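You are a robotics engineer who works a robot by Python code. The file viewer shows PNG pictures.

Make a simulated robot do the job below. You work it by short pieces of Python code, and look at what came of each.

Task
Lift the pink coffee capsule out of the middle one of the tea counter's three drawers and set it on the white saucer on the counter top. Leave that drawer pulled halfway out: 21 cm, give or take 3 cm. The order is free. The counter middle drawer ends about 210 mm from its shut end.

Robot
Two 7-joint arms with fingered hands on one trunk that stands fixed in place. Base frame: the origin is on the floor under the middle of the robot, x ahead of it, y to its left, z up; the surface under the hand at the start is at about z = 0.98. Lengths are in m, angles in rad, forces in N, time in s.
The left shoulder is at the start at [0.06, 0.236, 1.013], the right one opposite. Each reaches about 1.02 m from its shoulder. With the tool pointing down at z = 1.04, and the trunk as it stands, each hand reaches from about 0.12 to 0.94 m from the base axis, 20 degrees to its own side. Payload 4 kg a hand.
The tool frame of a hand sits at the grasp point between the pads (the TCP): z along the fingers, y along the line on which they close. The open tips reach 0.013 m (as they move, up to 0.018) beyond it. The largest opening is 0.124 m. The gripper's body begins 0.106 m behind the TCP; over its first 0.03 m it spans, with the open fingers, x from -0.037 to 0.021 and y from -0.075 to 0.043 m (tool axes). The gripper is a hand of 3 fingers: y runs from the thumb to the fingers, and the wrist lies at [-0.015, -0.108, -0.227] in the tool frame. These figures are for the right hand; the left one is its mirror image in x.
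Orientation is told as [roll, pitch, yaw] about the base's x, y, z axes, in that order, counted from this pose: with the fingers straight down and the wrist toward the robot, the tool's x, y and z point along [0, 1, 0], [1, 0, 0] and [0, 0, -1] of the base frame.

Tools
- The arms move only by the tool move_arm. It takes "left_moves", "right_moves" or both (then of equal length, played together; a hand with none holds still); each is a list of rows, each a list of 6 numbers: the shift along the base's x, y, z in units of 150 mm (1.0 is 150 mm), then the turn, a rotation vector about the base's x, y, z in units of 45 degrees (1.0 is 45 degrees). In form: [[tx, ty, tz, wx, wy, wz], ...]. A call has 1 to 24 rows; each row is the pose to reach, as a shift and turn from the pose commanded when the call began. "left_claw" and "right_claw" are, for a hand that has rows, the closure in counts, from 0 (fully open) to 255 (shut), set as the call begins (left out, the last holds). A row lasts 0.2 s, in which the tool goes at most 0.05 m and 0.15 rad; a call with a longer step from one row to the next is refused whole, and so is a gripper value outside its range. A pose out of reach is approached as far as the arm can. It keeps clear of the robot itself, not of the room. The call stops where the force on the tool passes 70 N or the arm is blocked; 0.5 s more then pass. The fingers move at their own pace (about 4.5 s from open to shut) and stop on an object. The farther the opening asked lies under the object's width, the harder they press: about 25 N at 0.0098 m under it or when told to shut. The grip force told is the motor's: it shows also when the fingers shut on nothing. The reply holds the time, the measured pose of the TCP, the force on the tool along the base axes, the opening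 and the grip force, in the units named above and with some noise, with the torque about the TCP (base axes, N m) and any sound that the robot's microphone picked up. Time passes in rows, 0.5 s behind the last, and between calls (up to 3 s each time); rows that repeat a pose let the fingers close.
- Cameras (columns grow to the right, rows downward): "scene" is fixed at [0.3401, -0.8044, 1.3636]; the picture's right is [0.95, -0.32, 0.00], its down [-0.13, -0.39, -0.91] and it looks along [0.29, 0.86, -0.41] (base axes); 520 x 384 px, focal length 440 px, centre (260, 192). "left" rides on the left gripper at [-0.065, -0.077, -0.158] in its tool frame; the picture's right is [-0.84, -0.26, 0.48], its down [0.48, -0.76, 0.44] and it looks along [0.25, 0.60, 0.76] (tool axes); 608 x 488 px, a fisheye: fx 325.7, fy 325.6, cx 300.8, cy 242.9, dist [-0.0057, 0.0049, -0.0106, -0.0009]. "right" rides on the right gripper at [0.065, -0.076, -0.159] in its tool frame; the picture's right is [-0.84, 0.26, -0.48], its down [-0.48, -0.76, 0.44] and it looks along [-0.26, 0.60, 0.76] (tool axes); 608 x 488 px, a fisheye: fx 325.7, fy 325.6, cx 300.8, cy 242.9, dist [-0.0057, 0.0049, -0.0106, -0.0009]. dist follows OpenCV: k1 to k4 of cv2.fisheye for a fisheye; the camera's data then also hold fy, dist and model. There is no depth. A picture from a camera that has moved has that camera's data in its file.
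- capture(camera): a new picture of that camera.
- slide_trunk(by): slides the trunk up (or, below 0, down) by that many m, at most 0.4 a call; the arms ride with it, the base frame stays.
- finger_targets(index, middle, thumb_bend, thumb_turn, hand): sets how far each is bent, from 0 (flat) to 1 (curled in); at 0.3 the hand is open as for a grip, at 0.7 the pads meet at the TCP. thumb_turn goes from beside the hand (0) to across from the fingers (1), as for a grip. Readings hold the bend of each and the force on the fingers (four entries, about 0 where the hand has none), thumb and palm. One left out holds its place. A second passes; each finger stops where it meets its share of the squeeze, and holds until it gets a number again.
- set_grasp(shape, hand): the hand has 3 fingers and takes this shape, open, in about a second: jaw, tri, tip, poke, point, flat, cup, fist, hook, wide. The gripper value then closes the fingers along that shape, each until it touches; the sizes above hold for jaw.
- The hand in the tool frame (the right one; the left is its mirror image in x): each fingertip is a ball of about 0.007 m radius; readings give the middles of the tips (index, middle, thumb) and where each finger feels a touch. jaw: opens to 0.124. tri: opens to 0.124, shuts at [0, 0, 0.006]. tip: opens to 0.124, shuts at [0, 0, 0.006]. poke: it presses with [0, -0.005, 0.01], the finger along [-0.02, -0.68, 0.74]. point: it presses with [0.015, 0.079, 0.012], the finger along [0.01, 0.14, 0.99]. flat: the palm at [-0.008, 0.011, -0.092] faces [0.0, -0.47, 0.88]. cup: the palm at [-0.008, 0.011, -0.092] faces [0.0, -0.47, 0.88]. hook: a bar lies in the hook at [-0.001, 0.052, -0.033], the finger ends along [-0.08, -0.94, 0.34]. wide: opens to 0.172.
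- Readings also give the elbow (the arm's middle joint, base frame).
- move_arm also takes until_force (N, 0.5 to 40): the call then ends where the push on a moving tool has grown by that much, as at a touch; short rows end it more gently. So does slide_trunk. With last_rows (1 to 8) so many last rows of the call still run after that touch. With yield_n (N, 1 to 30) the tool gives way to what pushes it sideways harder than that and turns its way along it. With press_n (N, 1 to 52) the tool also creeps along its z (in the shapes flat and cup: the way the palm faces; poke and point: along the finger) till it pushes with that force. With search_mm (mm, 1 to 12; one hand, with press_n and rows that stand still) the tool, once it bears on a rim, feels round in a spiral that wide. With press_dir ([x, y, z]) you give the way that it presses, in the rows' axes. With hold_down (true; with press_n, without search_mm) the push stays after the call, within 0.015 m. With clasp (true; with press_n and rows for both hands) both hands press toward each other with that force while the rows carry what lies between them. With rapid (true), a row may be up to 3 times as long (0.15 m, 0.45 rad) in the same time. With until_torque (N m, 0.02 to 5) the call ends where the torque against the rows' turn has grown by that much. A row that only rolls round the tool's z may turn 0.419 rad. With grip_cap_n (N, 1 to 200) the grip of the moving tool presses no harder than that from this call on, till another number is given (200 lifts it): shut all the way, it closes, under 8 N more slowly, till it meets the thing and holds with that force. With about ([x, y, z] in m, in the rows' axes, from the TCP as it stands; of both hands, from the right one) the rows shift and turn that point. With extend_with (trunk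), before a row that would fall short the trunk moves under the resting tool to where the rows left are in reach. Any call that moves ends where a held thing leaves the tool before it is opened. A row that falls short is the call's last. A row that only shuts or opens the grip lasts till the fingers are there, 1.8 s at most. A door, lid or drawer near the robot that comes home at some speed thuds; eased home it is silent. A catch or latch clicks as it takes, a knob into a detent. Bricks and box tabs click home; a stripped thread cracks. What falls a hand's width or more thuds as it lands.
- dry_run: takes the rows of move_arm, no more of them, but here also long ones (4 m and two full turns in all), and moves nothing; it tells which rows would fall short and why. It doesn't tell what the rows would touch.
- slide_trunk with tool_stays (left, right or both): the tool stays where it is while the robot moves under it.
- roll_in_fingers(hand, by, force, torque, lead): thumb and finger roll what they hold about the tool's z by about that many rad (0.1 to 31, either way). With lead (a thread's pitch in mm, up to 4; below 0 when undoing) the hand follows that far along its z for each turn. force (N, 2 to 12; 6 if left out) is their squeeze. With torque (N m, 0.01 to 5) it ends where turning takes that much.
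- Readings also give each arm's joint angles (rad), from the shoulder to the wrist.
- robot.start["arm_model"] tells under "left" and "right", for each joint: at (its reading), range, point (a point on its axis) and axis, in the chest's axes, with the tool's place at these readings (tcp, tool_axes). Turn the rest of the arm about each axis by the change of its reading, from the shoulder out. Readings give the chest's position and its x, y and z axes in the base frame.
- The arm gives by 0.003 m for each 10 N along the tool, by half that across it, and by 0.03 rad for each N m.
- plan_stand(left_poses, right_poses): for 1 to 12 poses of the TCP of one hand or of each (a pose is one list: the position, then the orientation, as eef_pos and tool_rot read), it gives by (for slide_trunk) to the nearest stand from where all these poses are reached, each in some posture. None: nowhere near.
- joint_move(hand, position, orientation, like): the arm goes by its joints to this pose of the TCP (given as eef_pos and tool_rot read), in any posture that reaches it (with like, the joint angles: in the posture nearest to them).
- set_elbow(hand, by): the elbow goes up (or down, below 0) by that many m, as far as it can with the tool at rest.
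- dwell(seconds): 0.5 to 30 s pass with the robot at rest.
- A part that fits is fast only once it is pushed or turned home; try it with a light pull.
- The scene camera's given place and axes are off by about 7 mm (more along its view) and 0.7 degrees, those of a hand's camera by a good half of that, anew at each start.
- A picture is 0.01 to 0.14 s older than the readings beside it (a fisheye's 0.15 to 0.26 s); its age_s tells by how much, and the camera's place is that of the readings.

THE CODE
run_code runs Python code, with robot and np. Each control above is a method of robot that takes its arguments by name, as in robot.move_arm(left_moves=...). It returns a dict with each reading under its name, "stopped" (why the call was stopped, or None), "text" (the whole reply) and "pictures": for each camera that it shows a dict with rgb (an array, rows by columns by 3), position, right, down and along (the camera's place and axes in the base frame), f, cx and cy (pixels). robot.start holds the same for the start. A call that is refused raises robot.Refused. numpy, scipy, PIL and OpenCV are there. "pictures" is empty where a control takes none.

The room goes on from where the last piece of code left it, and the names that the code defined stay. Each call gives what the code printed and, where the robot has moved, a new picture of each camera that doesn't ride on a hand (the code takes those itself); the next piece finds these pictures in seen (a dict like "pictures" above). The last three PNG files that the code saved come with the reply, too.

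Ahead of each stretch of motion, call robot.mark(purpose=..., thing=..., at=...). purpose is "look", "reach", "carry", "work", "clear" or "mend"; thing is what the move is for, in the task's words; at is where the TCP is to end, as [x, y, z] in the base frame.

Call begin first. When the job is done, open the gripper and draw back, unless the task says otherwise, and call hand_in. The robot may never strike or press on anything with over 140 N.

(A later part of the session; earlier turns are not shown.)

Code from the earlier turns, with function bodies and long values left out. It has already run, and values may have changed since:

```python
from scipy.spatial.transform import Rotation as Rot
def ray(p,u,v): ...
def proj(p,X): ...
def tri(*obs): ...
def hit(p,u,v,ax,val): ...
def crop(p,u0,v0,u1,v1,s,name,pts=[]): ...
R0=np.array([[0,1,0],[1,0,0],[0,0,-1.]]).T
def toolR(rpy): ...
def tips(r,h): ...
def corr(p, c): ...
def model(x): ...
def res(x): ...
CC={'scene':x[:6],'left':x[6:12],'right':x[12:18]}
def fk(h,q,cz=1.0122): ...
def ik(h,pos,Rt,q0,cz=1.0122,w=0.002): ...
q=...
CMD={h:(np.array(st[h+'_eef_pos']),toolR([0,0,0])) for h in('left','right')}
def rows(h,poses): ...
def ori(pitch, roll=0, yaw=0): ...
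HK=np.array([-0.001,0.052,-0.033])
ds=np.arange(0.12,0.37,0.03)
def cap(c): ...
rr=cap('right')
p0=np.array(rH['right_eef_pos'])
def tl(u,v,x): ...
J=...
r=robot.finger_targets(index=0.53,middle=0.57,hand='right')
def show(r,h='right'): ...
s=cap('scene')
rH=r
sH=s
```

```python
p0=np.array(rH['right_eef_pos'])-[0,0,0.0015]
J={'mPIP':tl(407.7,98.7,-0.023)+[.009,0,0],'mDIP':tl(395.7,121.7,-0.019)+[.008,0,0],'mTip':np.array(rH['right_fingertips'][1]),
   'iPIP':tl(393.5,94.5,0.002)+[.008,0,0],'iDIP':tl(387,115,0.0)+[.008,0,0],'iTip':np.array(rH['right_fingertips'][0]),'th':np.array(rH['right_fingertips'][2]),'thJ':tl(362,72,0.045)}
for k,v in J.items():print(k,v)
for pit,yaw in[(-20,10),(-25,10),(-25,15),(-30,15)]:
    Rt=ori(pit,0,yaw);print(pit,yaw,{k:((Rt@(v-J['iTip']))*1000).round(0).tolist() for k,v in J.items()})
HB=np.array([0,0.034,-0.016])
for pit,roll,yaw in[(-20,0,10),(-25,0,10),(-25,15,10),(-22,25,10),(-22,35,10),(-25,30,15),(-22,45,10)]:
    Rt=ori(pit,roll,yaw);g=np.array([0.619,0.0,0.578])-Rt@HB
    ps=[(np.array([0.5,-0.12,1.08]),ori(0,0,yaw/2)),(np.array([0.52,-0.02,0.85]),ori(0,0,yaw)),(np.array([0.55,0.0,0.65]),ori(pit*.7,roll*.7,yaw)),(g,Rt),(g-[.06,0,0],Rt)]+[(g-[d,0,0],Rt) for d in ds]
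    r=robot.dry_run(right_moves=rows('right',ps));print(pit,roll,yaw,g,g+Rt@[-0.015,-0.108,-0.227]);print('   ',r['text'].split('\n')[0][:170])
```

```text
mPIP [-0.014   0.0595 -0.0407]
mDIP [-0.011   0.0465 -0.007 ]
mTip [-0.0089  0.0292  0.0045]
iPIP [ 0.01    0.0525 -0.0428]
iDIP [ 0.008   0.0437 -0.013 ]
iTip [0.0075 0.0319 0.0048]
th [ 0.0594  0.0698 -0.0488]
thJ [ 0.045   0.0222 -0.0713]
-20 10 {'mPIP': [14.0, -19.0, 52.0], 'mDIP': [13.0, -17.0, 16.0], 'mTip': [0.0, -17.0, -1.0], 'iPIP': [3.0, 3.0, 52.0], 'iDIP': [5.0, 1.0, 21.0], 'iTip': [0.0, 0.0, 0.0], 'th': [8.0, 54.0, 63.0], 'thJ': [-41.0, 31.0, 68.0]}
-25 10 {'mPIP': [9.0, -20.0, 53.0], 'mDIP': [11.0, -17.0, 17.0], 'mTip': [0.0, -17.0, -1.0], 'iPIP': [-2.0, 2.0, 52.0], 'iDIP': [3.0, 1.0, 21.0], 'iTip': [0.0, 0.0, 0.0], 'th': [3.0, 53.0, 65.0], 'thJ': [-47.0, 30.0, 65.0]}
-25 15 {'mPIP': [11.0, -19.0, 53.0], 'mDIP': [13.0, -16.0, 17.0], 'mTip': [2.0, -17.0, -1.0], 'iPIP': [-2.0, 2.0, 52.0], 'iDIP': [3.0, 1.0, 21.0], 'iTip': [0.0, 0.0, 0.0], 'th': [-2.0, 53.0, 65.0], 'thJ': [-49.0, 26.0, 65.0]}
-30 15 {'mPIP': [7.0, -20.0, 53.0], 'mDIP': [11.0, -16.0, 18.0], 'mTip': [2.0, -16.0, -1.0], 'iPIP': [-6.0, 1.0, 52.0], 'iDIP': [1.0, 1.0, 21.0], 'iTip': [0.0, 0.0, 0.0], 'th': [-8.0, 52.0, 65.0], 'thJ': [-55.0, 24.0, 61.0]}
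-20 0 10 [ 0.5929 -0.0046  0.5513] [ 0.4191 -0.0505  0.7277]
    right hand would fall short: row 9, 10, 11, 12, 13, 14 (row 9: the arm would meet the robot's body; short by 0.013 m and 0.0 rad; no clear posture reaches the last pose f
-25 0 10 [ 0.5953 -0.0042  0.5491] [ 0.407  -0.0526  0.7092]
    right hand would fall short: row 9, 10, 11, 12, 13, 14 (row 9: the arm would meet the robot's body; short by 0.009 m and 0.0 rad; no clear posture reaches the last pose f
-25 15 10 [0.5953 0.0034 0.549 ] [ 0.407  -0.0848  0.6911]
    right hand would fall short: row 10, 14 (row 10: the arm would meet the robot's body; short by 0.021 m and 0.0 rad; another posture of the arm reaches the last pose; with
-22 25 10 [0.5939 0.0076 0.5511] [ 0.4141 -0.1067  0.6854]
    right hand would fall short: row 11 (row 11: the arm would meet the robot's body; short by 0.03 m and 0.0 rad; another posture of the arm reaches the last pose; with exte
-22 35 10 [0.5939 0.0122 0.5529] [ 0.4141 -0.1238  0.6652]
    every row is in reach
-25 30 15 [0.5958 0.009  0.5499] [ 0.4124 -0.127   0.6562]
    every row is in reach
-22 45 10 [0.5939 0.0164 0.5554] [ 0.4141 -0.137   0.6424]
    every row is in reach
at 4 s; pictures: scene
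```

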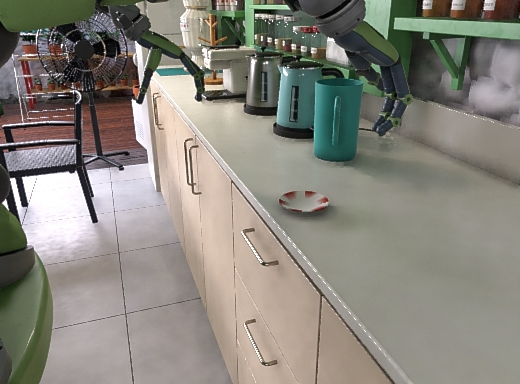

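```python
from scipy.interpolate import PchipInterpolator
def path(h,wps,vmax=0.045,wmax=0.13,n=None,ease=3):
    p0,Ra=CMD[h]
    ps=[p0]+[np.array(p,float) for p,_ in wps];Rs=[Ra]+[r for _,r in wps]
    rv=[Rot.from_matrix(r@Ra.T).as_rotvec() for r in Rs]
    seg=[max(np.linalg.norm(ps[i+1]-ps[i])/vmax,Rot.from_matrix(Rs[i+1]@Rs[i].T).magnitude()/wmax,1e-4) for i in range(len(wps))]
    t=np.r_[0,np.cumsum(seg)];f=PchipInterpolator(t,np.c_[ps,rv])
    tt=np.linspace(0,t[-1],600);Y=f(tt);RR=Rot.from_rotvec(Y[:,3:])
    c=np.r_[0,np.cumsum(np.maximum(np.linalg.norm(np.diff(Y[:,:3],axis=0),axis=1)/vmax,(RR[1:]*RR[:-1].inv()).magnitude()/wmax)+1e-9)]
    N=n or 1
    while True:
        w=np.array([min(1,(i+1)/ease,(N-i)/ease) for i in range(N)])
        if w.sum()>=c[-1]:break
        N+=1
    Y=f(np.interp(np.cumsum(w)/w.sum()*c[-1],c,tt))
    return [(y[:3],Rot.from_rotvec(y[3:]).as_matrix()@Ra) for y in Y]
def go(h,poses,claw=None,**kw):
    for i in range(0,len(poses),24):
        ch=poses[i:i+24];a={h+'_moves':[[float(v) for v in row] for row in rows(h,ch)]}
        if claw is not None and i==0:a[h+'_claw']=claw
        r=robot.move_arm(**a,**kw)
        if r['stopped']:
            CMD[h]=(np.array(r[h+'_eef_pos']),toolR(r[h+'_tool_rot']));return r
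        CMD[h]=ch[-1]
    return r
CMD['right']=(np.array([0.7009,-0.2516,1.2010]),toolR([0,0,0]))
RH=ori(-24,25,8)
print({k:((RH@v)*1000).round(0).tolist() for k,v in J.items()})
pre=np.array([0.615,0.035,0.615])-RH@J['iTip']
ps=path('right',[([0.53,-0.12,1.07],ori(0,5,5)),([0.51,-0.02,0.86],ori(-5,15,8)),([0.545,0.02,0.70],ori(-18,23,8)),(pre,RH)])
print(len(ps),pre);d=robot.dry_run(right_moves=rows('right',ps[:24]));print(d['text'])
q=np.array(r['right_joint angles'])
for p,Rt in ps:
    q,e=ik('right',p,Rt,q);pts=fk('right',q)[2];print(p.round(3),'th',(p+Rt@J['th']).round(3),q.round(2),round(e,4),pts[3].round(2),pts[5].round(2))
```

```text
{'mPIP': [39.0, -34.0, 52.0], 'mDIP': [41.0, -16.0, 21.0], 'mTip': [29.0, -8.0, 5.0], 'iPIP': [29.0, -13.0, 61.0], 'iDIP': [33.0, -1.0, 32.0], 'iTip': [30.0, 7.0, 13.0], 'th': [35.0, 28.0, 94.0], 'thJ': [-15.0, 8.0, 86.0]}
20 [0.5853 0.028  0.6022]
every row is in reach
right fingertips at the last pose, as now bent (base frame): [[0.615, 0.035, 0.615], [0.614, 0.02, 0.607], [0.62, 0.056, 0.695]]
Traceback (most recent call last):
  File "code14", line 32, in <module>
    q=np.array(r['right_joint angles'])
               ~^^^^^^^^^^^^^^^^^^^^^^
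KeyError: 'right_joint angles'
at 4 s; pictures: scene
```

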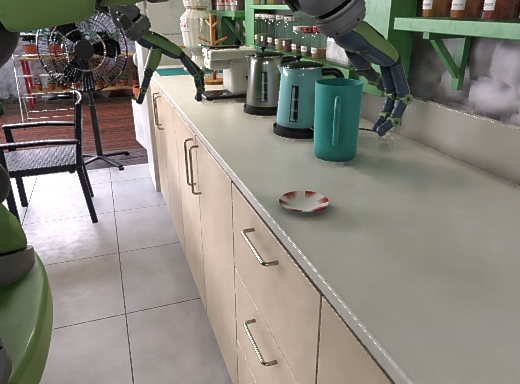

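```python
q=np.array(rH['right_joint angles'])
for p,Rt in ps:
    q,e=ik('right',p,Rt,q);pts=fk('right',q)[2];print(p.round(3),'th',(p+Rt@J['th']).round(3),'pip',(p+Rt@J['mPIP']).round(3),q.round(2),round(e,4),pts[3].round(2),pts[5].round(2))
```

```text
[ 0.689 -0.245  1.197] th [ 0.759 -0.185  1.246] pip [ 0.749 -0.259  1.238] [-0.19  0.32  0.04  1.28 -0.51  1.    0.26] 0.0 [ 0.22 -0.33  1.37] [ 0.58 -0.26  1.42]
[ 0.666 -0.231  1.188] th [ 0.735 -0.171  1.237] pip [ 0.725 -0.244  1.229] [-0.21  0.26  0.04  1.39 -0.53  0.96  0.31] 0.0 [ 0.2  -0.33  1.37] [ 0.56 -0.25  1.41]
[ 0.632 -0.211  1.172] th [ 0.7   -0.15   1.222] pip [ 0.692 -0.223  1.213] [-0.24  0.18  0.05  1.55 -0.56  0.9   0.38] 0.0 [ 0.17 -0.34  1.38] [ 0.52 -0.23  1.4 ]
[ 0.599 -0.19   1.153] th [ 0.666 -0.129  1.204] pip [ 0.66  -0.202  1.194] [-0.27  0.12  0.06  1.7  -0.59  0.84  0.46] 0.0 [ 0.14 -0.35  1.39] [ 0.49 -0.22  1.38]
[ 0.57  -0.168  1.131] th [ 0.636 -0.107  1.182] pip [ 0.63  -0.18   1.171] [-0.29  0.07  0.07  1.83 -0.62  0.78  0.55] 0.0 [ 0.12 -0.35  1.39] [ 0.46 -0.2   1.36]
[ 0.546 -0.146  1.104] th [ 0.611 -0.084  1.157] pip [ 0.606 -0.158  1.144] [-0.31  0.04  0.09  1.95 -0.67  0.71  0.65] 0.0 [ 0.11 -0.35  1.39] [ 0.44 -0.18  1.33]
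[ 0.531 -0.122  1.072] th [ 0.595 -0.061  1.127] pip [ 0.591 -0.134  1.112] [-0.33  0.05  0.1   2.05 -0.74  0.63  0.76] 0.0 [ 0.11 -0.35  1.39] [ 0.42 -0.17  1.3 ]
[ 0.524 -0.099  1.037] th [ 0.587 -0.039  1.093] pip [ 0.584 -0.111  1.077] [-0.35  0.08  0.09  2.13 -0.84  0.53  0.92] 0.0 [ 0.13 -0.34  1.39] [ 0.42 -0.15  1.26]
[ 0.518 -0.078  1.   ] th [ 0.581 -0.02   1.059] pip [ 0.579 -0.092  1.04 ] [-0.38  0.13  0.06  2.21 -1.03  0.43  1.14] 0.0 [ 0.14 -0.34  1.39] [ 0.41 -0.14  1.22]
[ 0.515 -0.06   0.961] th [ 0.575 -0.003  1.023] pip [ 0.574 -0.074  1.002] [-0.42  0.19  0.01  2.28 -1.36  0.33  1.5 ] 0.0 [ 0.16 -0.32  1.39] [ 0.4  -0.13  1.18]
[ 0.512 -0.043  0.922] th [0.571 0.012 0.987] pip [ 0.57  -0.058  0.964] [-0.32  0.27  0.11  2.33 -1.87  0.33  2.03] 0.0001 [ 0.2  -0.32  1.38] [ 0.4  -0.12  1.13]
[ 0.51  -0.028  0.882] th [0.568 0.025 0.951] pip [ 0.568 -0.044  0.924] [-0.16  0.38  0.27  2.38 -2.27  0.45  2.4 ] 0.0 [ 0.24 -0.32  1.36] [ 0.39 -0.11  1.09]
[ 0.511 -0.014  0.842] th [0.566 0.036 0.914] pip [ 0.567 -0.033  0.885] [-0.06  0.52  0.36  2.41 -2.51  0.6   2.61] 0.0 [ 0.29 -0.32  1.33] [ 0.38 -0.11  1.04]
[ 0.517 -0.002  0.801] th [0.569 0.044 0.879] pip [ 0.571 -0.023  0.846] [ 0.    0.68  0.39  2.42 -2.7   0.79  2.74] 0.0 [ 0.34 -0.32  1.29] [ 0.38 -0.1   0.99]
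[0.527 0.009 0.761] th [0.575 0.049 0.843] pip [ 0.577 -0.016  0.808] [ 0.1   0.86  0.44  2.4  -2.84  0.99  2.76] 0.0 [ 0.39 -0.33  1.22] [ 0.38 -0.09  0.93]
[0.539 0.017 0.721] th [0.583 0.053 0.808] pip [ 0.586 -0.011  0.77 ] [ 0.5   1.26  0.83  2.33 -2.84  1.21  2.27] 0.0176 [ 0.41 -0.42  1.05] [ 0.38 -0.08  0.9 ]
[0.551 0.022 0.68 ] th [0.592 0.055 0.77 ] pip [ 0.596 -0.008  0.731] [-0.16  1.09  0.21  2.26 -2.84  1.21  2.98] 0.039 [ 0.43 -0.22  1.18] [ 0.38 -0.05  0.85]
[0.567 0.026 0.641] th [0.605 0.056 0.733] pip [ 0.609 -0.006  0.692] [-0.16  1.21  0.19  2.16 -2.84  1.26  2.98] 0.0519 [ 0.44 -0.21  1.14] [ 0.38 -0.03  0.81]
[0.579 0.028 0.615] th [0.615 0.056 0.708] pip [ 0.619 -0.006  0.667] [-0.17  1.28  0.18  2.08 -2.84  1.28  2.98] 0.0595 [ 0.45 -0.19  1.11] [ 0.39 -0.02  0.78]
[0.585 0.028 0.602] th [0.62  0.056 0.696] pip [ 0.625 -0.006  0.654] [-0.17  1.31  0.17  2.04 -2.84  1.29  2.98] 0.0629 [ 0.45 -0.19  1.1 ] [ 0.4  -0.02  0.77]
at 4 s; pictures: none, as the robot has not moved
```

```python
ps=path('right',[([0.53,-0.135,1.07],ori(0,22,16)),([0.515,-0.04,0.86],ori(-5,28,15)),([0.545,0.012,0.70],ori(-18,26,10)),(pre,RH)])
q=np.array(rH['right_joint angles'])
for p,Rt in ps:
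    q,e=ik('right',p,Rt,q);pts=fk('right',q)[2];print(p.round(3),'pip',(p+Rt@J['mPIP']).round(3),q.round(2),round(e,4),pts[3].round(2),pts[5].round(2))
g=np.array([0.633,0.035,0.562])-RH@J['iTip']
ex=[(g,RH),(g-[.1,0,0],RH),(g-[.22,0,0],RH),(g-[.3,0,0],RH)]
print(len(ps),robot.dry_run(right_moves=rows('right',(ps+ex)[-24:]))['text'])
```

```text
[ 0.688 -0.245  1.197] pip [ 0.748 -0.259  1.237] [-0.17  0.31  0.05  1.28 -0.47  0.99  0.23] 0.0 [ 0.22 -0.33  1.37] [ 0.58 -0.27  1.42]
[ 0.663 -0.233  1.187] pip [ 0.723 -0.246  1.227] [-0.15  0.24  0.07  1.41 -0.41  0.92  0.21] 0.0 [ 0.19 -0.34  1.37] [ 0.56 -0.27  1.41]
[ 0.626 -0.213  1.169] pip [ 0.687 -0.226  1.209] [-0.12  0.15  0.08  1.58 -0.29  0.81  0.14] 0.0 [ 0.16 -0.35  1.38] [ 0.52 -0.28  1.39]
[ 0.592 -0.194  1.149] pip [ 0.653 -0.205  1.188] [-0.1   0.07  0.09  1.75 -0.16  0.71  0.05] 0.0 [ 0.13 -0.36  1.39] [ 0.49 -0.28  1.36]
[ 0.561 -0.173  1.123] pip [ 0.622 -0.184  1.162] [-0.09  0.01  0.09  1.9  -0.02  0.61 -0.07] 0.0 [ 0.1  -0.37  1.39] [ 0.46 -0.28  1.33]
[ 0.538 -0.15   1.093] pip [ 0.599 -0.162  1.131] [-0.09 -0.02  0.08  2.04  0.14  0.49 -0.2 ] 0.0 [ 0.09 -0.37  1.39] [ 0.44 -0.27  1.29]
[ 0.528 -0.126  1.056] pip [ 0.589 -0.14   1.095] [-0.09  0.    0.08  2.15  0.31  0.35 -0.35] 0.0 [ 0.1  -0.37  1.39] [ 0.43 -0.26  1.25]
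[ 0.523 -0.105  1.017] pip [ 0.583 -0.12   1.056] [-0.03  0.05  0.14  2.24  0.61  0.22 -0.64] 0.0001 [ 0.12 -0.36  1.39] [ 0.42 -0.24  1.2 ]
[ 0.519 -0.087  0.976] pip [ 0.579 -0.103  1.015] [ 0.1   0.13  0.28  2.31  1.44  0.12 -1.47] 0.0003 [ 0.15 -0.37  1.38] [ 0.41 -0.23  1.16]
[ 0.517 -0.069  0.935] pip [ 0.576 -0.087  0.974] [-0.29  0.22 -0.14  2.37  2.27  0.25 -2.27] 0.0001 [ 0.18 -0.34  1.38] [ 0.41 -0.21  1.11]
[ 0.515 -0.053  0.893] pip [ 0.574 -0.072  0.933] [-0.41  0.34 -0.27  2.42  2.52  0.43 -2.5 ] 0.0 [ 0.22 -0.31  1.37] [ 0.4  -0.2   1.06]
[ 0.515 -0.037  0.851] pip [ 0.572 -0.058  0.892] [-0.45  0.48 -0.32  2.44  2.67  0.6  -2.61] 0.0 [ 0.26 -0.27  1.36] [ 0.39 -0.18  1.02]
[ 0.519 -0.021  0.809] pip [ 0.574 -0.044  0.852] [-0.48  0.64 -0.33  2.44  2.8   0.79 -2.68] 0.0 [ 0.3  -0.23  1.33] [ 0.39 -0.16  0.97]
[ 0.528 -0.007  0.768] pip [ 0.579 -0.033  0.813] [-0.81  0.94 -0.65  2.42  2.84  1.05 -2.39] 0.0001 [ 0.31 -0.09  1.29] [ 0.38 -0.14  0.92]
[0.538 0.006 0.726] pip [ 0.586 -0.023  0.773] [-1.11  1.37 -0.97  2.34  2.84  1.22 -1.87] 0.0216 [0.27 0.06 1.18] [ 0.4  -0.13  0.89]
[0.55  0.015 0.684] pip [ 0.595 -0.016  0.733] [-0.07  1.09 -0.02  2.26  2.84  1.2  -2.98] 0.0409 [ 0.43 -0.26  1.16] [ 0.39 -0.15  0.81]
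[0.566 0.023 0.642] pip [ 0.608 -0.01   0.693] [-0.05  1.22 -0.03  2.15  2.84  1.27 -2.98] 0.0442 [ 0.45 -0.25  1.11] [ 0.4  -0.14  0.76]
[0.579 0.027 0.616] pip [ 0.619 -0.007  0.667] [-0.04  1.3  -0.03  2.07  2.84  1.29 -2.98] 0.0454 [ 0.45 -0.25  1.08] [ 0.41 -0.13  0.73]
[0.585 0.028 0.602] pip [ 0.625 -0.006  0.654] [-0.03  1.34 -0.03  2.03  2.84  1.29 -2.98] 0.0457 [ 0.46 -0.24  1.07] [ 0.41 -0.13  0.71]
19 every row is in reach
right fingertips at the last pose, as now bent (base frame): [[0.333, 0.035, 0.562], [0.332, 0.02, 0.554], [0.338, 0.056, 0.642]]
at 4 s; pictures: scene
```

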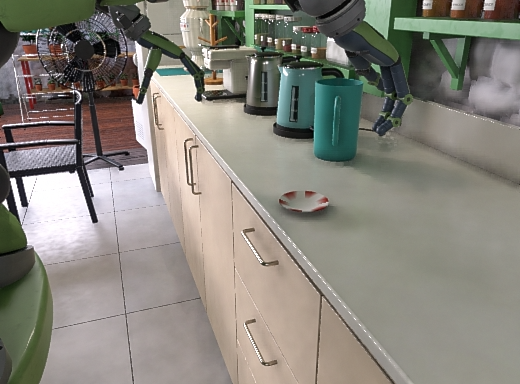

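```python
ps=path('right',[([0.53,-0.13,1.07],ori(0,19,14)),([0.515,-0.035,0.86],ori(-5,24,12)),([0.545,0.012,0.70],ori(-18,25,9)),(pre,RH)])
q=np.array(rH['right_joint angles'])
for p,Rt in ps:
    q,e=ik('right',p,Rt,q,w=0.006);pts=fk('right',q)[2];print(p.round(3),'pip',(p+Rt@J['mPIP']).round(3),q.round(2),round(e,4),pts[3].round(2),pts[5].round(2))
print(len(ps),robot.dry_run(right_moves=rows('right',(ps+ex)[-24:]))['text'])
```

```text
[ 0.688 -0.245  1.197] pip [ 0.748 -0.259  1.237] [-0.18  0.31  0.05  1.28 -0.48  0.99  0.24] 0.0 [ 0.22 -0.33  1.37] [ 0.58 -0.27  1.42]
[ 0.663 -0.232  1.187] pip [ 0.723 -0.245  1.227] [-0.16  0.24  0.06  1.41 -0.43  0.92  0.22] 0.0 [ 0.19 -0.34  1.37] [ 0.56 -0.27  1.41]
[ 0.627 -0.212  1.17 ] pip [ 0.687 -0.224  1.209] [-0.14  0.15  0.08  1.58 -0.34  0.83  0.19] 0.0001 [ 0.16 -0.35  1.38] [ 0.52 -0.27  1.39]
[ 0.592 -0.191  1.149] pip [ 0.654 -0.203  1.188] [-0.13  0.07  0.09  1.74 -0.24  0.73  0.13] 0.0001 [ 0.13 -0.36  1.39] [ 0.49 -0.27  1.37]
[ 0.562 -0.17   1.124] pip [ 0.623 -0.181  1.163] [-0.12  0.02  0.09  1.89 -0.14  0.62  0.06] 0.0001 [ 0.11 -0.36  1.39] [ 0.46 -0.26  1.34]
[ 0.539 -0.147  1.094] pip [ 0.6   -0.158  1.133] [-0.13 -0.01  0.09  2.03 -0.05  0.5  -0.  ] 0.0001 [ 0.09 -0.36  1.39] [ 0.44 -0.25  1.3 ]
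[ 0.528 -0.122  1.058] pip [ 0.589 -0.135  1.097] [-0.13  0.    0.09  2.13  0.02  0.36 -0.04] 0.0001 [ 0.1  -0.36  1.39] [ 0.43 -0.24  1.26]
[ 0.523 -0.101  1.019] pip [ 0.584 -0.115  1.058] [-0.13  0.05  0.11  2.22  0.06  0.21 -0.06] 0.0001 [ 0.12 -0.36  1.39] [ 0.42 -0.22  1.21]
[ 0.52  -0.082  0.978] pip [ 0.58  -0.098  1.017] [-0.07  0.12  0.18  2.3   0.09  0.04 -0.08] 0.0002 [ 0.15 -0.36  1.38] [ 0.41 -0.2   1.17]
[ 0.517 -0.064  0.937] pip [ 0.576 -0.082  0.977] [-0.05  0.21  0.21  2.36  0.08 -0.13 -0.06] 0.0001 [ 0.18 -0.35  1.37] [ 0.41 -0.19  1.13]
[ 0.515 -0.048  0.895] pip [ 0.574 -0.067  0.935] [-0.05  0.32  0.21  2.41  0.08 -0.31 -0.05] 0.0001 [ 0.22 -0.35  1.36] [ 0.4  -0.17  1.08]
[ 0.515 -0.032  0.853] pip [ 0.572 -0.053  0.894] [-0.05  0.45  0.2   2.43  0.07 -0.49 -0.05] 0.0001 [ 0.27 -0.33  1.34] [ 0.39 -0.16  1.03]
[ 0.519 -0.018  0.811] pip [ 0.574 -0.041  0.853] [-0.06  0.61  0.19  2.44  0.06 -0.7  -0.05] 0.0001 [ 0.32 -0.32  1.31] [ 0.39 -0.14  0.98]
[ 0.527 -0.005  0.768] pip [ 0.579 -0.031  0.814] [-0.06  0.77  0.17  2.42  0.04 -0.91 -0.05] 0.0001 [ 0.37 -0.3   1.26] [ 0.38 -0.13  0.93]
[0.538 0.006 0.726] pip [ 0.586 -0.023  0.774] [-0.06  0.94  0.16  2.37  0.02 -1.1  -0.05] 0.0001 [ 0.4  -0.28  1.21] [ 0.38 -0.11  0.88]
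[0.55  0.015 0.684] pip [ 0.594 -0.016  0.733] [-0.06  1.09  0.14  2.29 -0.01 -1.22 -0.04] 0.0 [ 0.43 -0.26  1.16] [ 0.38 -0.1   0.83]
[0.566 0.023 0.642] pip [ 0.608 -0.01   0.693] [-0.05  1.23  0.12  2.18 -0.04 -1.29 -0.04] 0.0 [ 0.45 -0.25  1.11] [ 0.39 -0.09  0.78]
[0.579 0.026 0.616] pip [ 0.619 -0.007  0.667] [-0.05  1.31  0.1   2.1  -0.05 -1.32 -0.03] 0.0 [ 0.45 -0.24  1.08] [ 0.39 -0.08  0.75]
[0.585 0.028 0.602] pip [ 0.625 -0.006  0.654] [-0.04  1.34  0.1   2.06 -0.06 -1.32 -0.03] 0.0 [ 0.46 -0.23  1.07] [ 0.4  -0.08  0.73]
19 every row is in reach
right fingertips at the last pose, as now bent (base frame): [[0.333, 0.035, 0.562], [0.332, 0.02, 0.554], [0.338, 0.056, 0.642]]
at 4 s; pictures: scene
```

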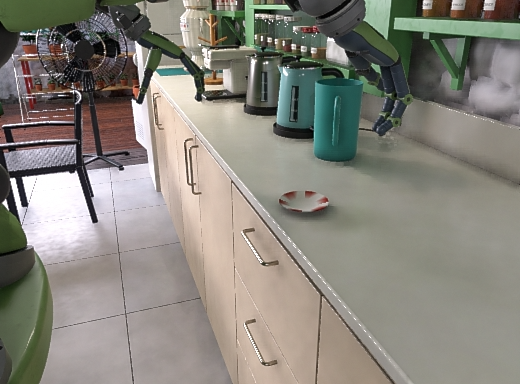

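```python
robot.mark(purpose='reach',thing="middle drawer's handle",at=[float(v) for v in g.round(3)])
r=go('right',ps);show(r)
s=cap('scene');rr=cap('right');ll=cap('left')
HP=[[0.6525,0.1106,0.5776],[0.6525,-0.0505,0.5776],[0.618,0.1106,0.5776],[0.618,-0.0505,0.5776],[0.618,0.03,0.5776]]
crop(s,190,270,310,384,8,'a.png',tips(r,'right')+HP)
crop(rr,0,0,608,488,2,'b.png',tips(r,'right')+HP)
crop(ll,420,200,580,360,6,'c.png',tips(r,'right')+HP)
```

```text
t 8.3 stopped None
   right_eef_pos: [0.5847, 0.0266, 0.605]
   right_tool_rot: [0.479, -0.435, -0.06]
   right_wrist_force: [-0.4, 1.2, 0.3]
   right_torque: [0.0, 0.01, 0.02]
   right_finger_gap: 0.0671
   right_finger_force: 0.1
   right_shape: fingers
   right_bend: [0.53, 0.56, 1.0, 0.14]
   right_finger forces: [0.1, 0.1, 0.0, 0.1, 0.0, 0.0]
   right_fingertips: [[0.008, 0.0337, 0.0048], [-0.0089, 0.0292, 0.0045], [0.0594, 0.0698, -0.0488]]
   right_joint angles: [0.012, 1.344, 0.143, 2.063, -0.082, -1.323, -0.084]
   right_elbow: [0.4586, -0.2538, 1.0613]
   right joints allow a turn about the tool's z of: [5.061, -6.283]
   chest position: [0.0012, 0.0006, 1.014]
at 8 s; pictures: scene, a.png, b.png, c.png
```

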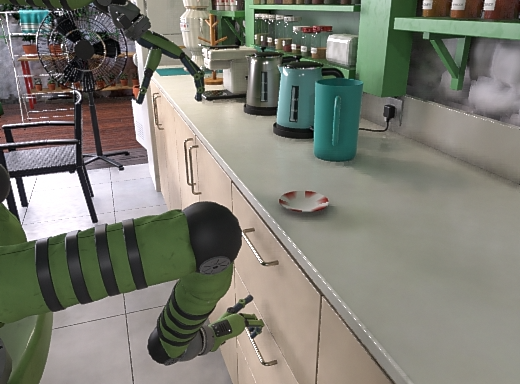

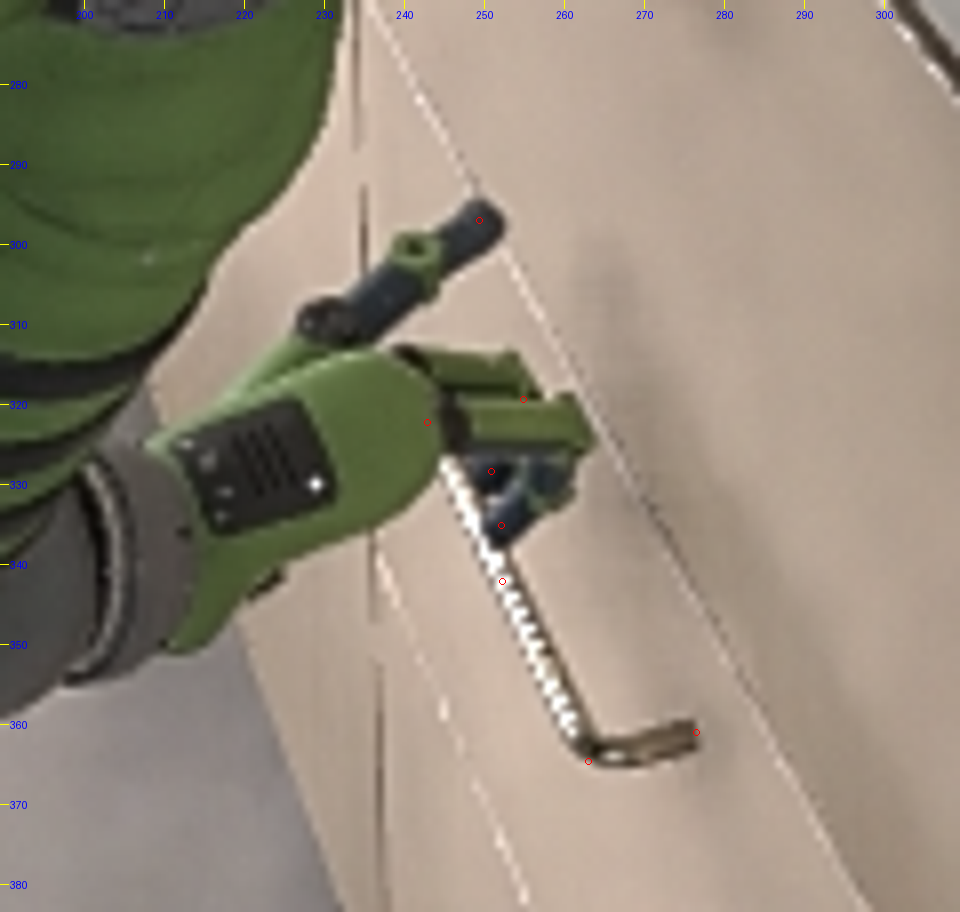

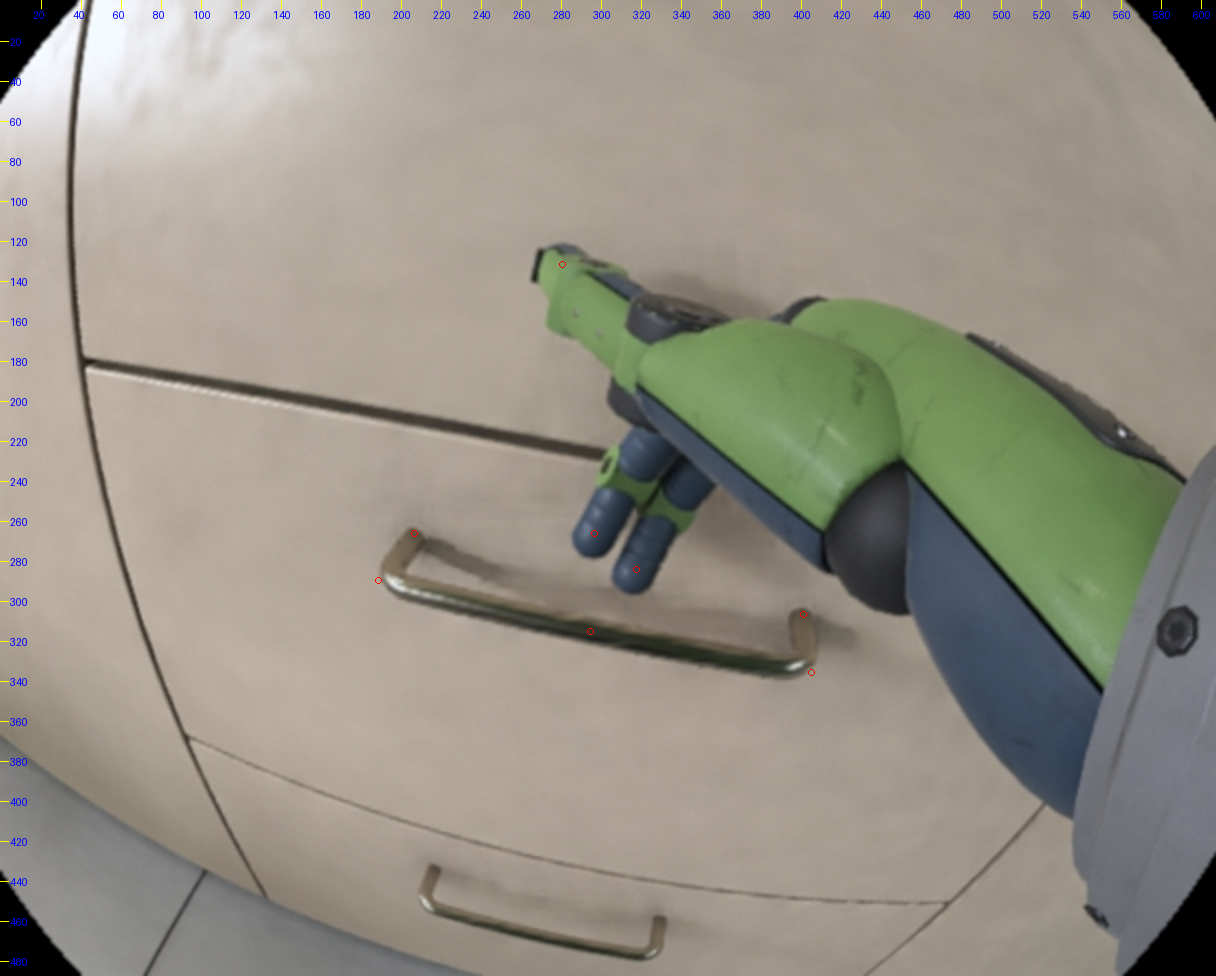

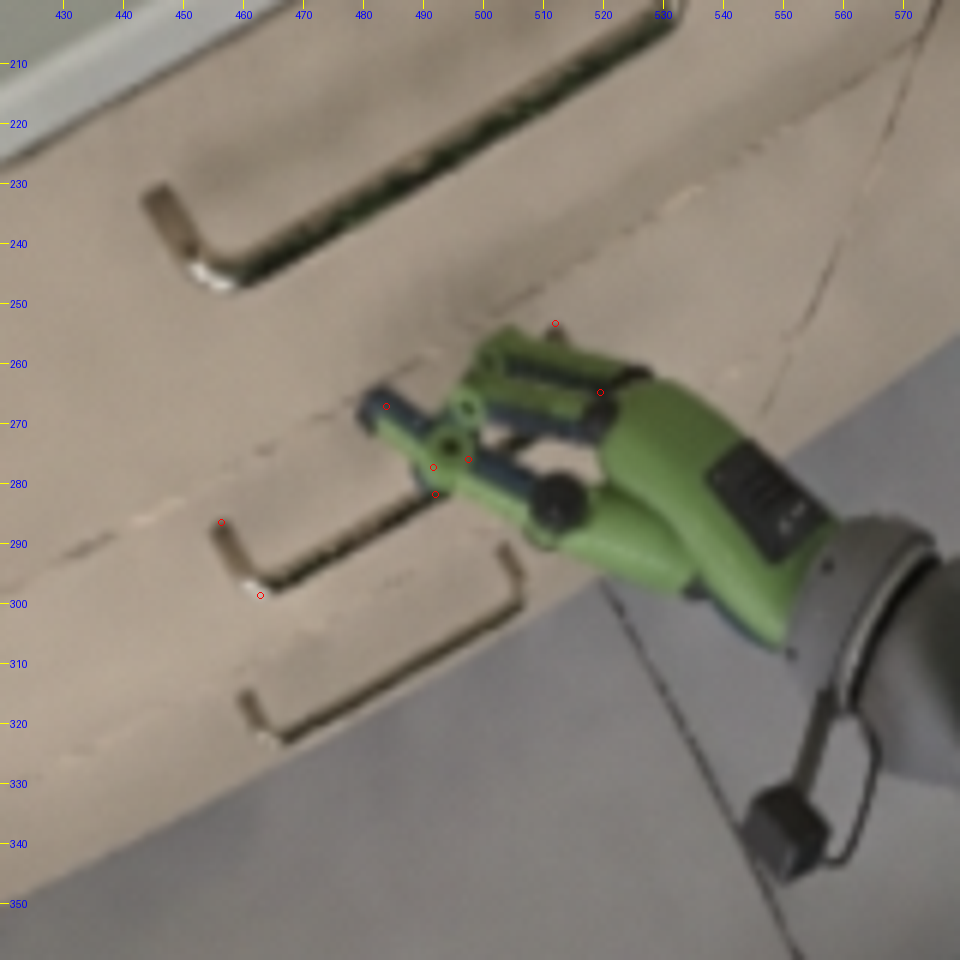

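```python
c0=CMD['right'][0].copy()
g=c0+[0.0185,0,-0.051]
ps=path('right',[(c0+[0.0175,0,-0.016],RH),(g,RH)],vmax=0.01,ease=1)
r=go('right',ps,until_force=8);show(r);print(tips(r,'right'))
s=cap('scene');rr=cap('right')
crop(s,190,270,310,384,8,'a.png',tips(r,'right')+HP)
crop(rr,150,120,450,340,4,'b.png',tips(r,'right')+HP)
```

```text
t 10.9 stopped stopped in row 6 (right hand): the force on the tool changed by as much as was asked; the commanded pose now lies on the row's line, as far along as the tool got
   right_eef_pos: [0.6009, 0.0264, 0.5693]
   right_tool_rot: [0.479, -0.444, -0.07]
   right_wrist_force: [-1.7, -0.4, -6.4]
   right_torque: [0.11, -0.12, -0.14]
   right_finger_gap: 0.0667
   right_finger_force: 5.9
   right_shape: fingers
   right_bend: [0.53, 0.57, 1.0, 0.14]
   right_finger forces: [0.1, 13.0, 0.0, 0.0, 0.0, 0.1]
   right_fingertips: [[0.008, 0.0337, 0.0048], [-0.0087, 0.0277, 0.0055], [0.0583, 0.0715, -0.0482]]
   right_touch: [-, [-0.0096, 0.0707, -0.0375], -]
   right_joint angles: [0.024, 1.428, 0.12, 1.951, -0.113, -1.307, -0.07]
   right_elbow: [0.4591, -0.2471, 1.03]
   right joints allow a turn about the tool's z of: [5.061, -6.283]
   chest position: [0.0015, 0.0006, 1.0138]
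   stopped in row 6 (right hand): the force on the tool changed by as much as was asked; the commanded pose now lies on the row's line, as far along as the tool got
[array([0.6322, 0.0335, 0.5833]), array([0.6293, 0.0192, 0.5732]), array([0.6375, 0.0534, 0.6629])]
at 11 s; pictures: scene, a.png, b.png
```

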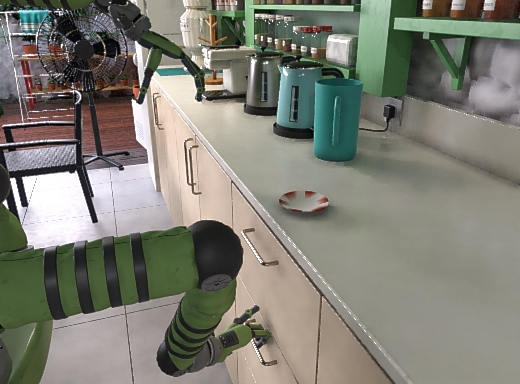

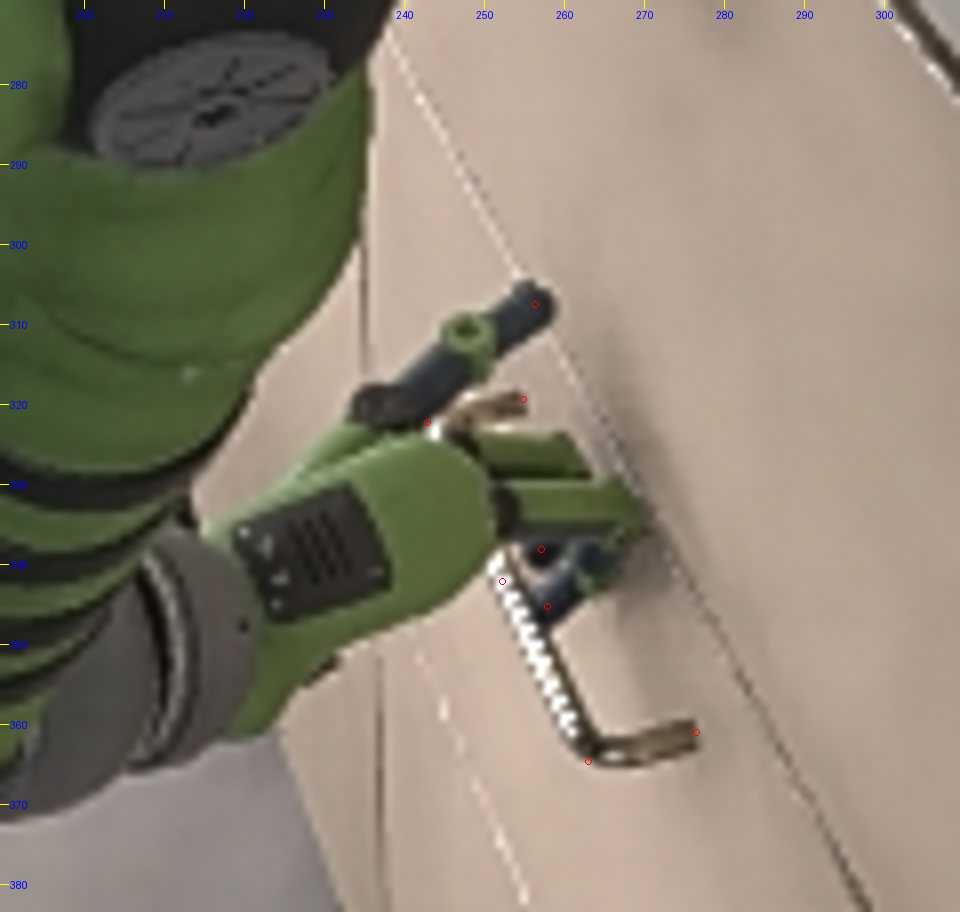

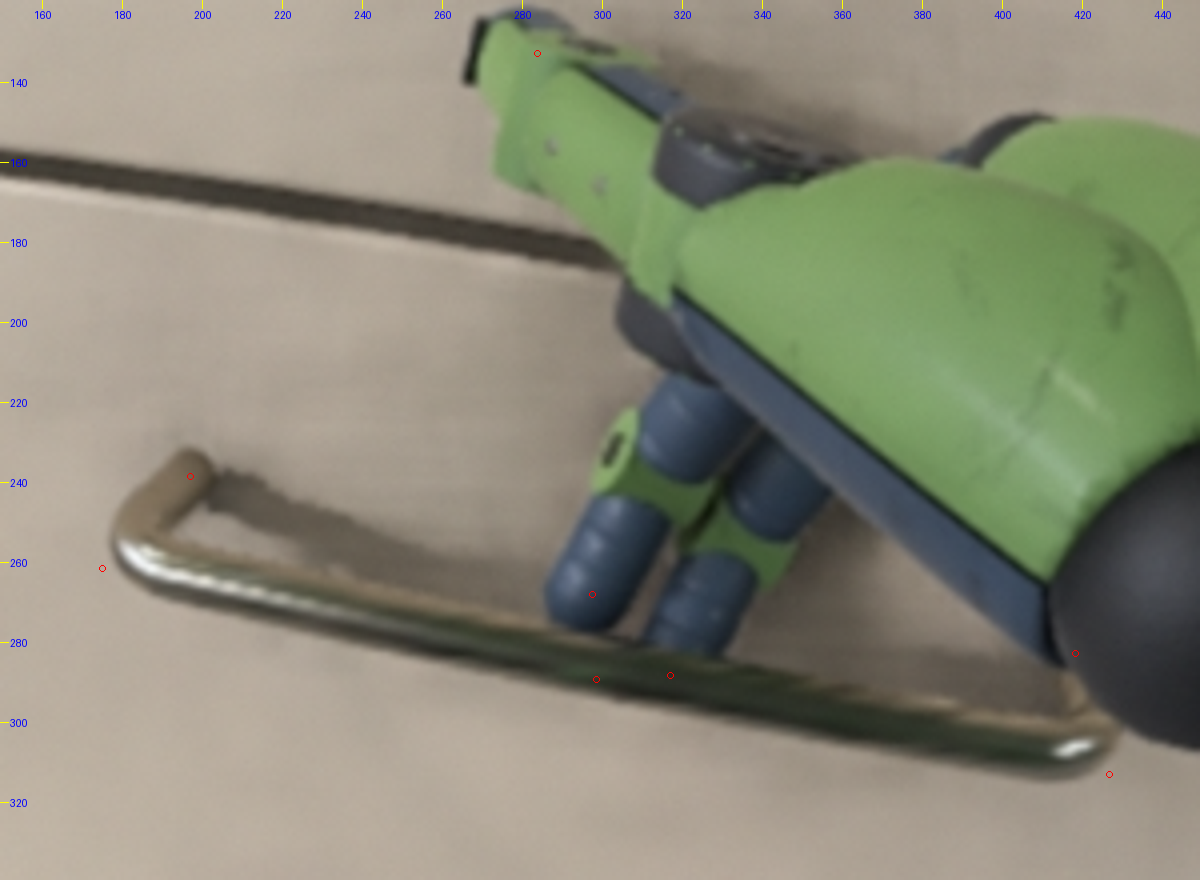

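```python
CMD['right']=(np.array([0.6028,0.0275,0.568]),RH)
c0=CMD['right'][0].copy()
robot.mark(purpose='work',thing="middle drawer",at=[0.388,0.027,0.552])
ps=[(c0+d,RH) for d in([-0.003,0,-0.006],[-0.004,0,-0.012],[-0.007,0,-0.016],[-0.012,0,-0.016],[-0.017,0,-0.016],[-0.022,0,-0.016],[-0.027,0,-0.016],[-0.032,0,-0.016])]
r=go('right',ps,until_force=30);show(r);print(tips(r,'right'))
s=cap('scene');rr=cap('right')
crop(s,190,270,310,384,8,'a.png',tips(r,'right')+HP)
crop(rr,150,120,450,340,4,'b.png',tips(r,'right')+HP)
```

```text
t 13.3 stopped None
   right_eef_pos: [0.5727, 0.0256, 0.5542]
   right_tool_rot: [0.476, -0.436, -0.063]
   right_wrist_force: [4.0, -0.8, -0.7]
   right_torque: [0.01, 0.09, -0.04]
   right_finger_gap: 0.0648
   right_finger_force: 1.8
   right_shape: fingers
   right_bend: [0.51, 0.56, 1.0, 0.14]
   right_finger forces: [4.0, 0.0, 0.0, 0.1, 0.1, 0.1]
   right_fingertips: [[0.0098, 0.0359, 0.0051], [-0.0081, 0.0285, 0.0038], [0.0583, 0.0715, -0.0482]]
   right_touch: [[0.0125, 0.0364, -0.0015], -, -]
   right_joint angles: [0.03, 1.466, 0.11, 1.984, -0.126, -1.365, -0.072]
   right_elbow: [0.4591, -0.247, 1.0118]
   right joints allow a turn about the tool's z of: [5.061, -4.538]
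   chest position: [0.0014, 0.0005, 1.014]
[array([0.6059, 0.0346, 0.5693]), array([0.6011, 0.0183, 0.5598]), array([0.6099, 0.053 , 0.6474])]
at 14 s; pictures: scene, a.png, b.png
```

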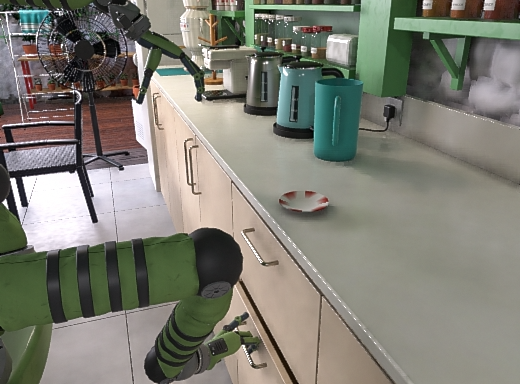

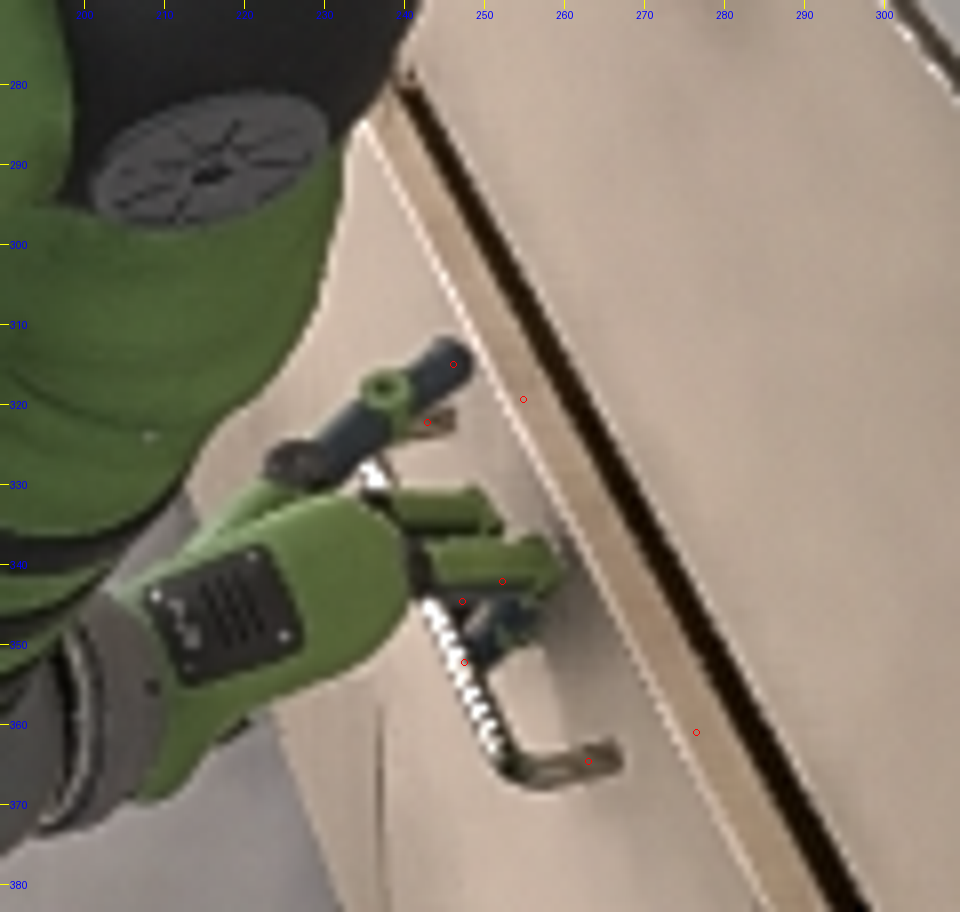

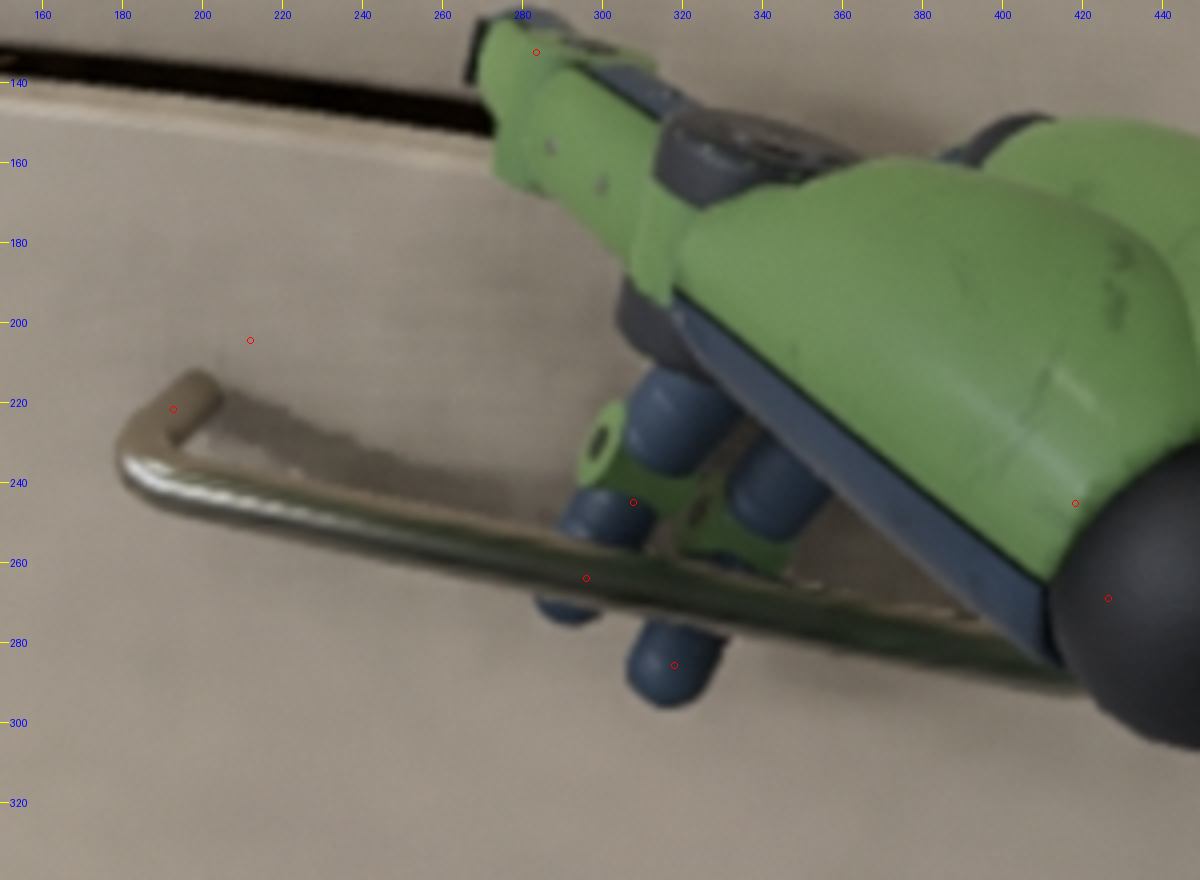

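```python
print(hit(s,267,362.7,2,0.5776),hit(s,267,362.7,1,-0.0505))
c0=CMD['right'][0].copy()
ps=path('right',[(c0+[-0.185,0,-0.002],RH)],vmax=0.018,ease=4)
d=robot.dry_run(right_moves=rows('right',ps));print(len(ps),d['text'])
if 'every row' in d['text']:
    r=go('right',ps);show(r)
    s=cap('scene');rr=cap('right');ll=cap('left')
    crop(ll,0,0,608,488,2,'a.png');crop(ll,320,180,608,440,4,'b.png');crop(rr,0,0,608,488,2,'c.png')
```

```text
[ 0.629  -0.0479  0.5776] [ 0.628  -0.0505  0.5803]
14 every row is in reach
right fingertips at the last pose, as now bent (base frame): [[0.416, 0.036, 0.566], [0.415, 0.02, 0.558], [0.422, 0.056, 0.645]]
t 16.8 stopped None
   right_eef_pos: [0.3872, 0.0283, 0.5517]
   right_tool_rot: [0.476, -0.436, -0.063]
   right_wrist_force: [4.2, -0.1, 0.9]
   right_torque: [0.0, 0.08, 0.0]
   right_finger_gap: 0.0675
   right_finger_force: 1.6
   right_shape: fingers
   right_bend: [0.55, 0.56, 1.0, 0.14]
   right_finger forces: [3.2, 0.0, 0.0, 0.0, 0.0, 0.0]
   right_fingertips: [[0.0092, 0.0293, 0.0051], [-0.0081, 0.0285, 0.0038], [0.0596, 0.0694, -0.0488]]
   right_touch: [[0.0107, 0.0329, -0.0065], -, -]
   right_joint angles: [0.007, 1.695, 0.101, 2.288, -0.138, -1.895, -0.134]
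   right_elbow: [0.4507, -0.205, 0.9314]
   right joints allow a turn about the tool's z of: [0.524, -2.967]
   chest position: [0.001, 0.0007, 1.014]
at 17 s; pictures: scene, a.png, b.png, c.png
```

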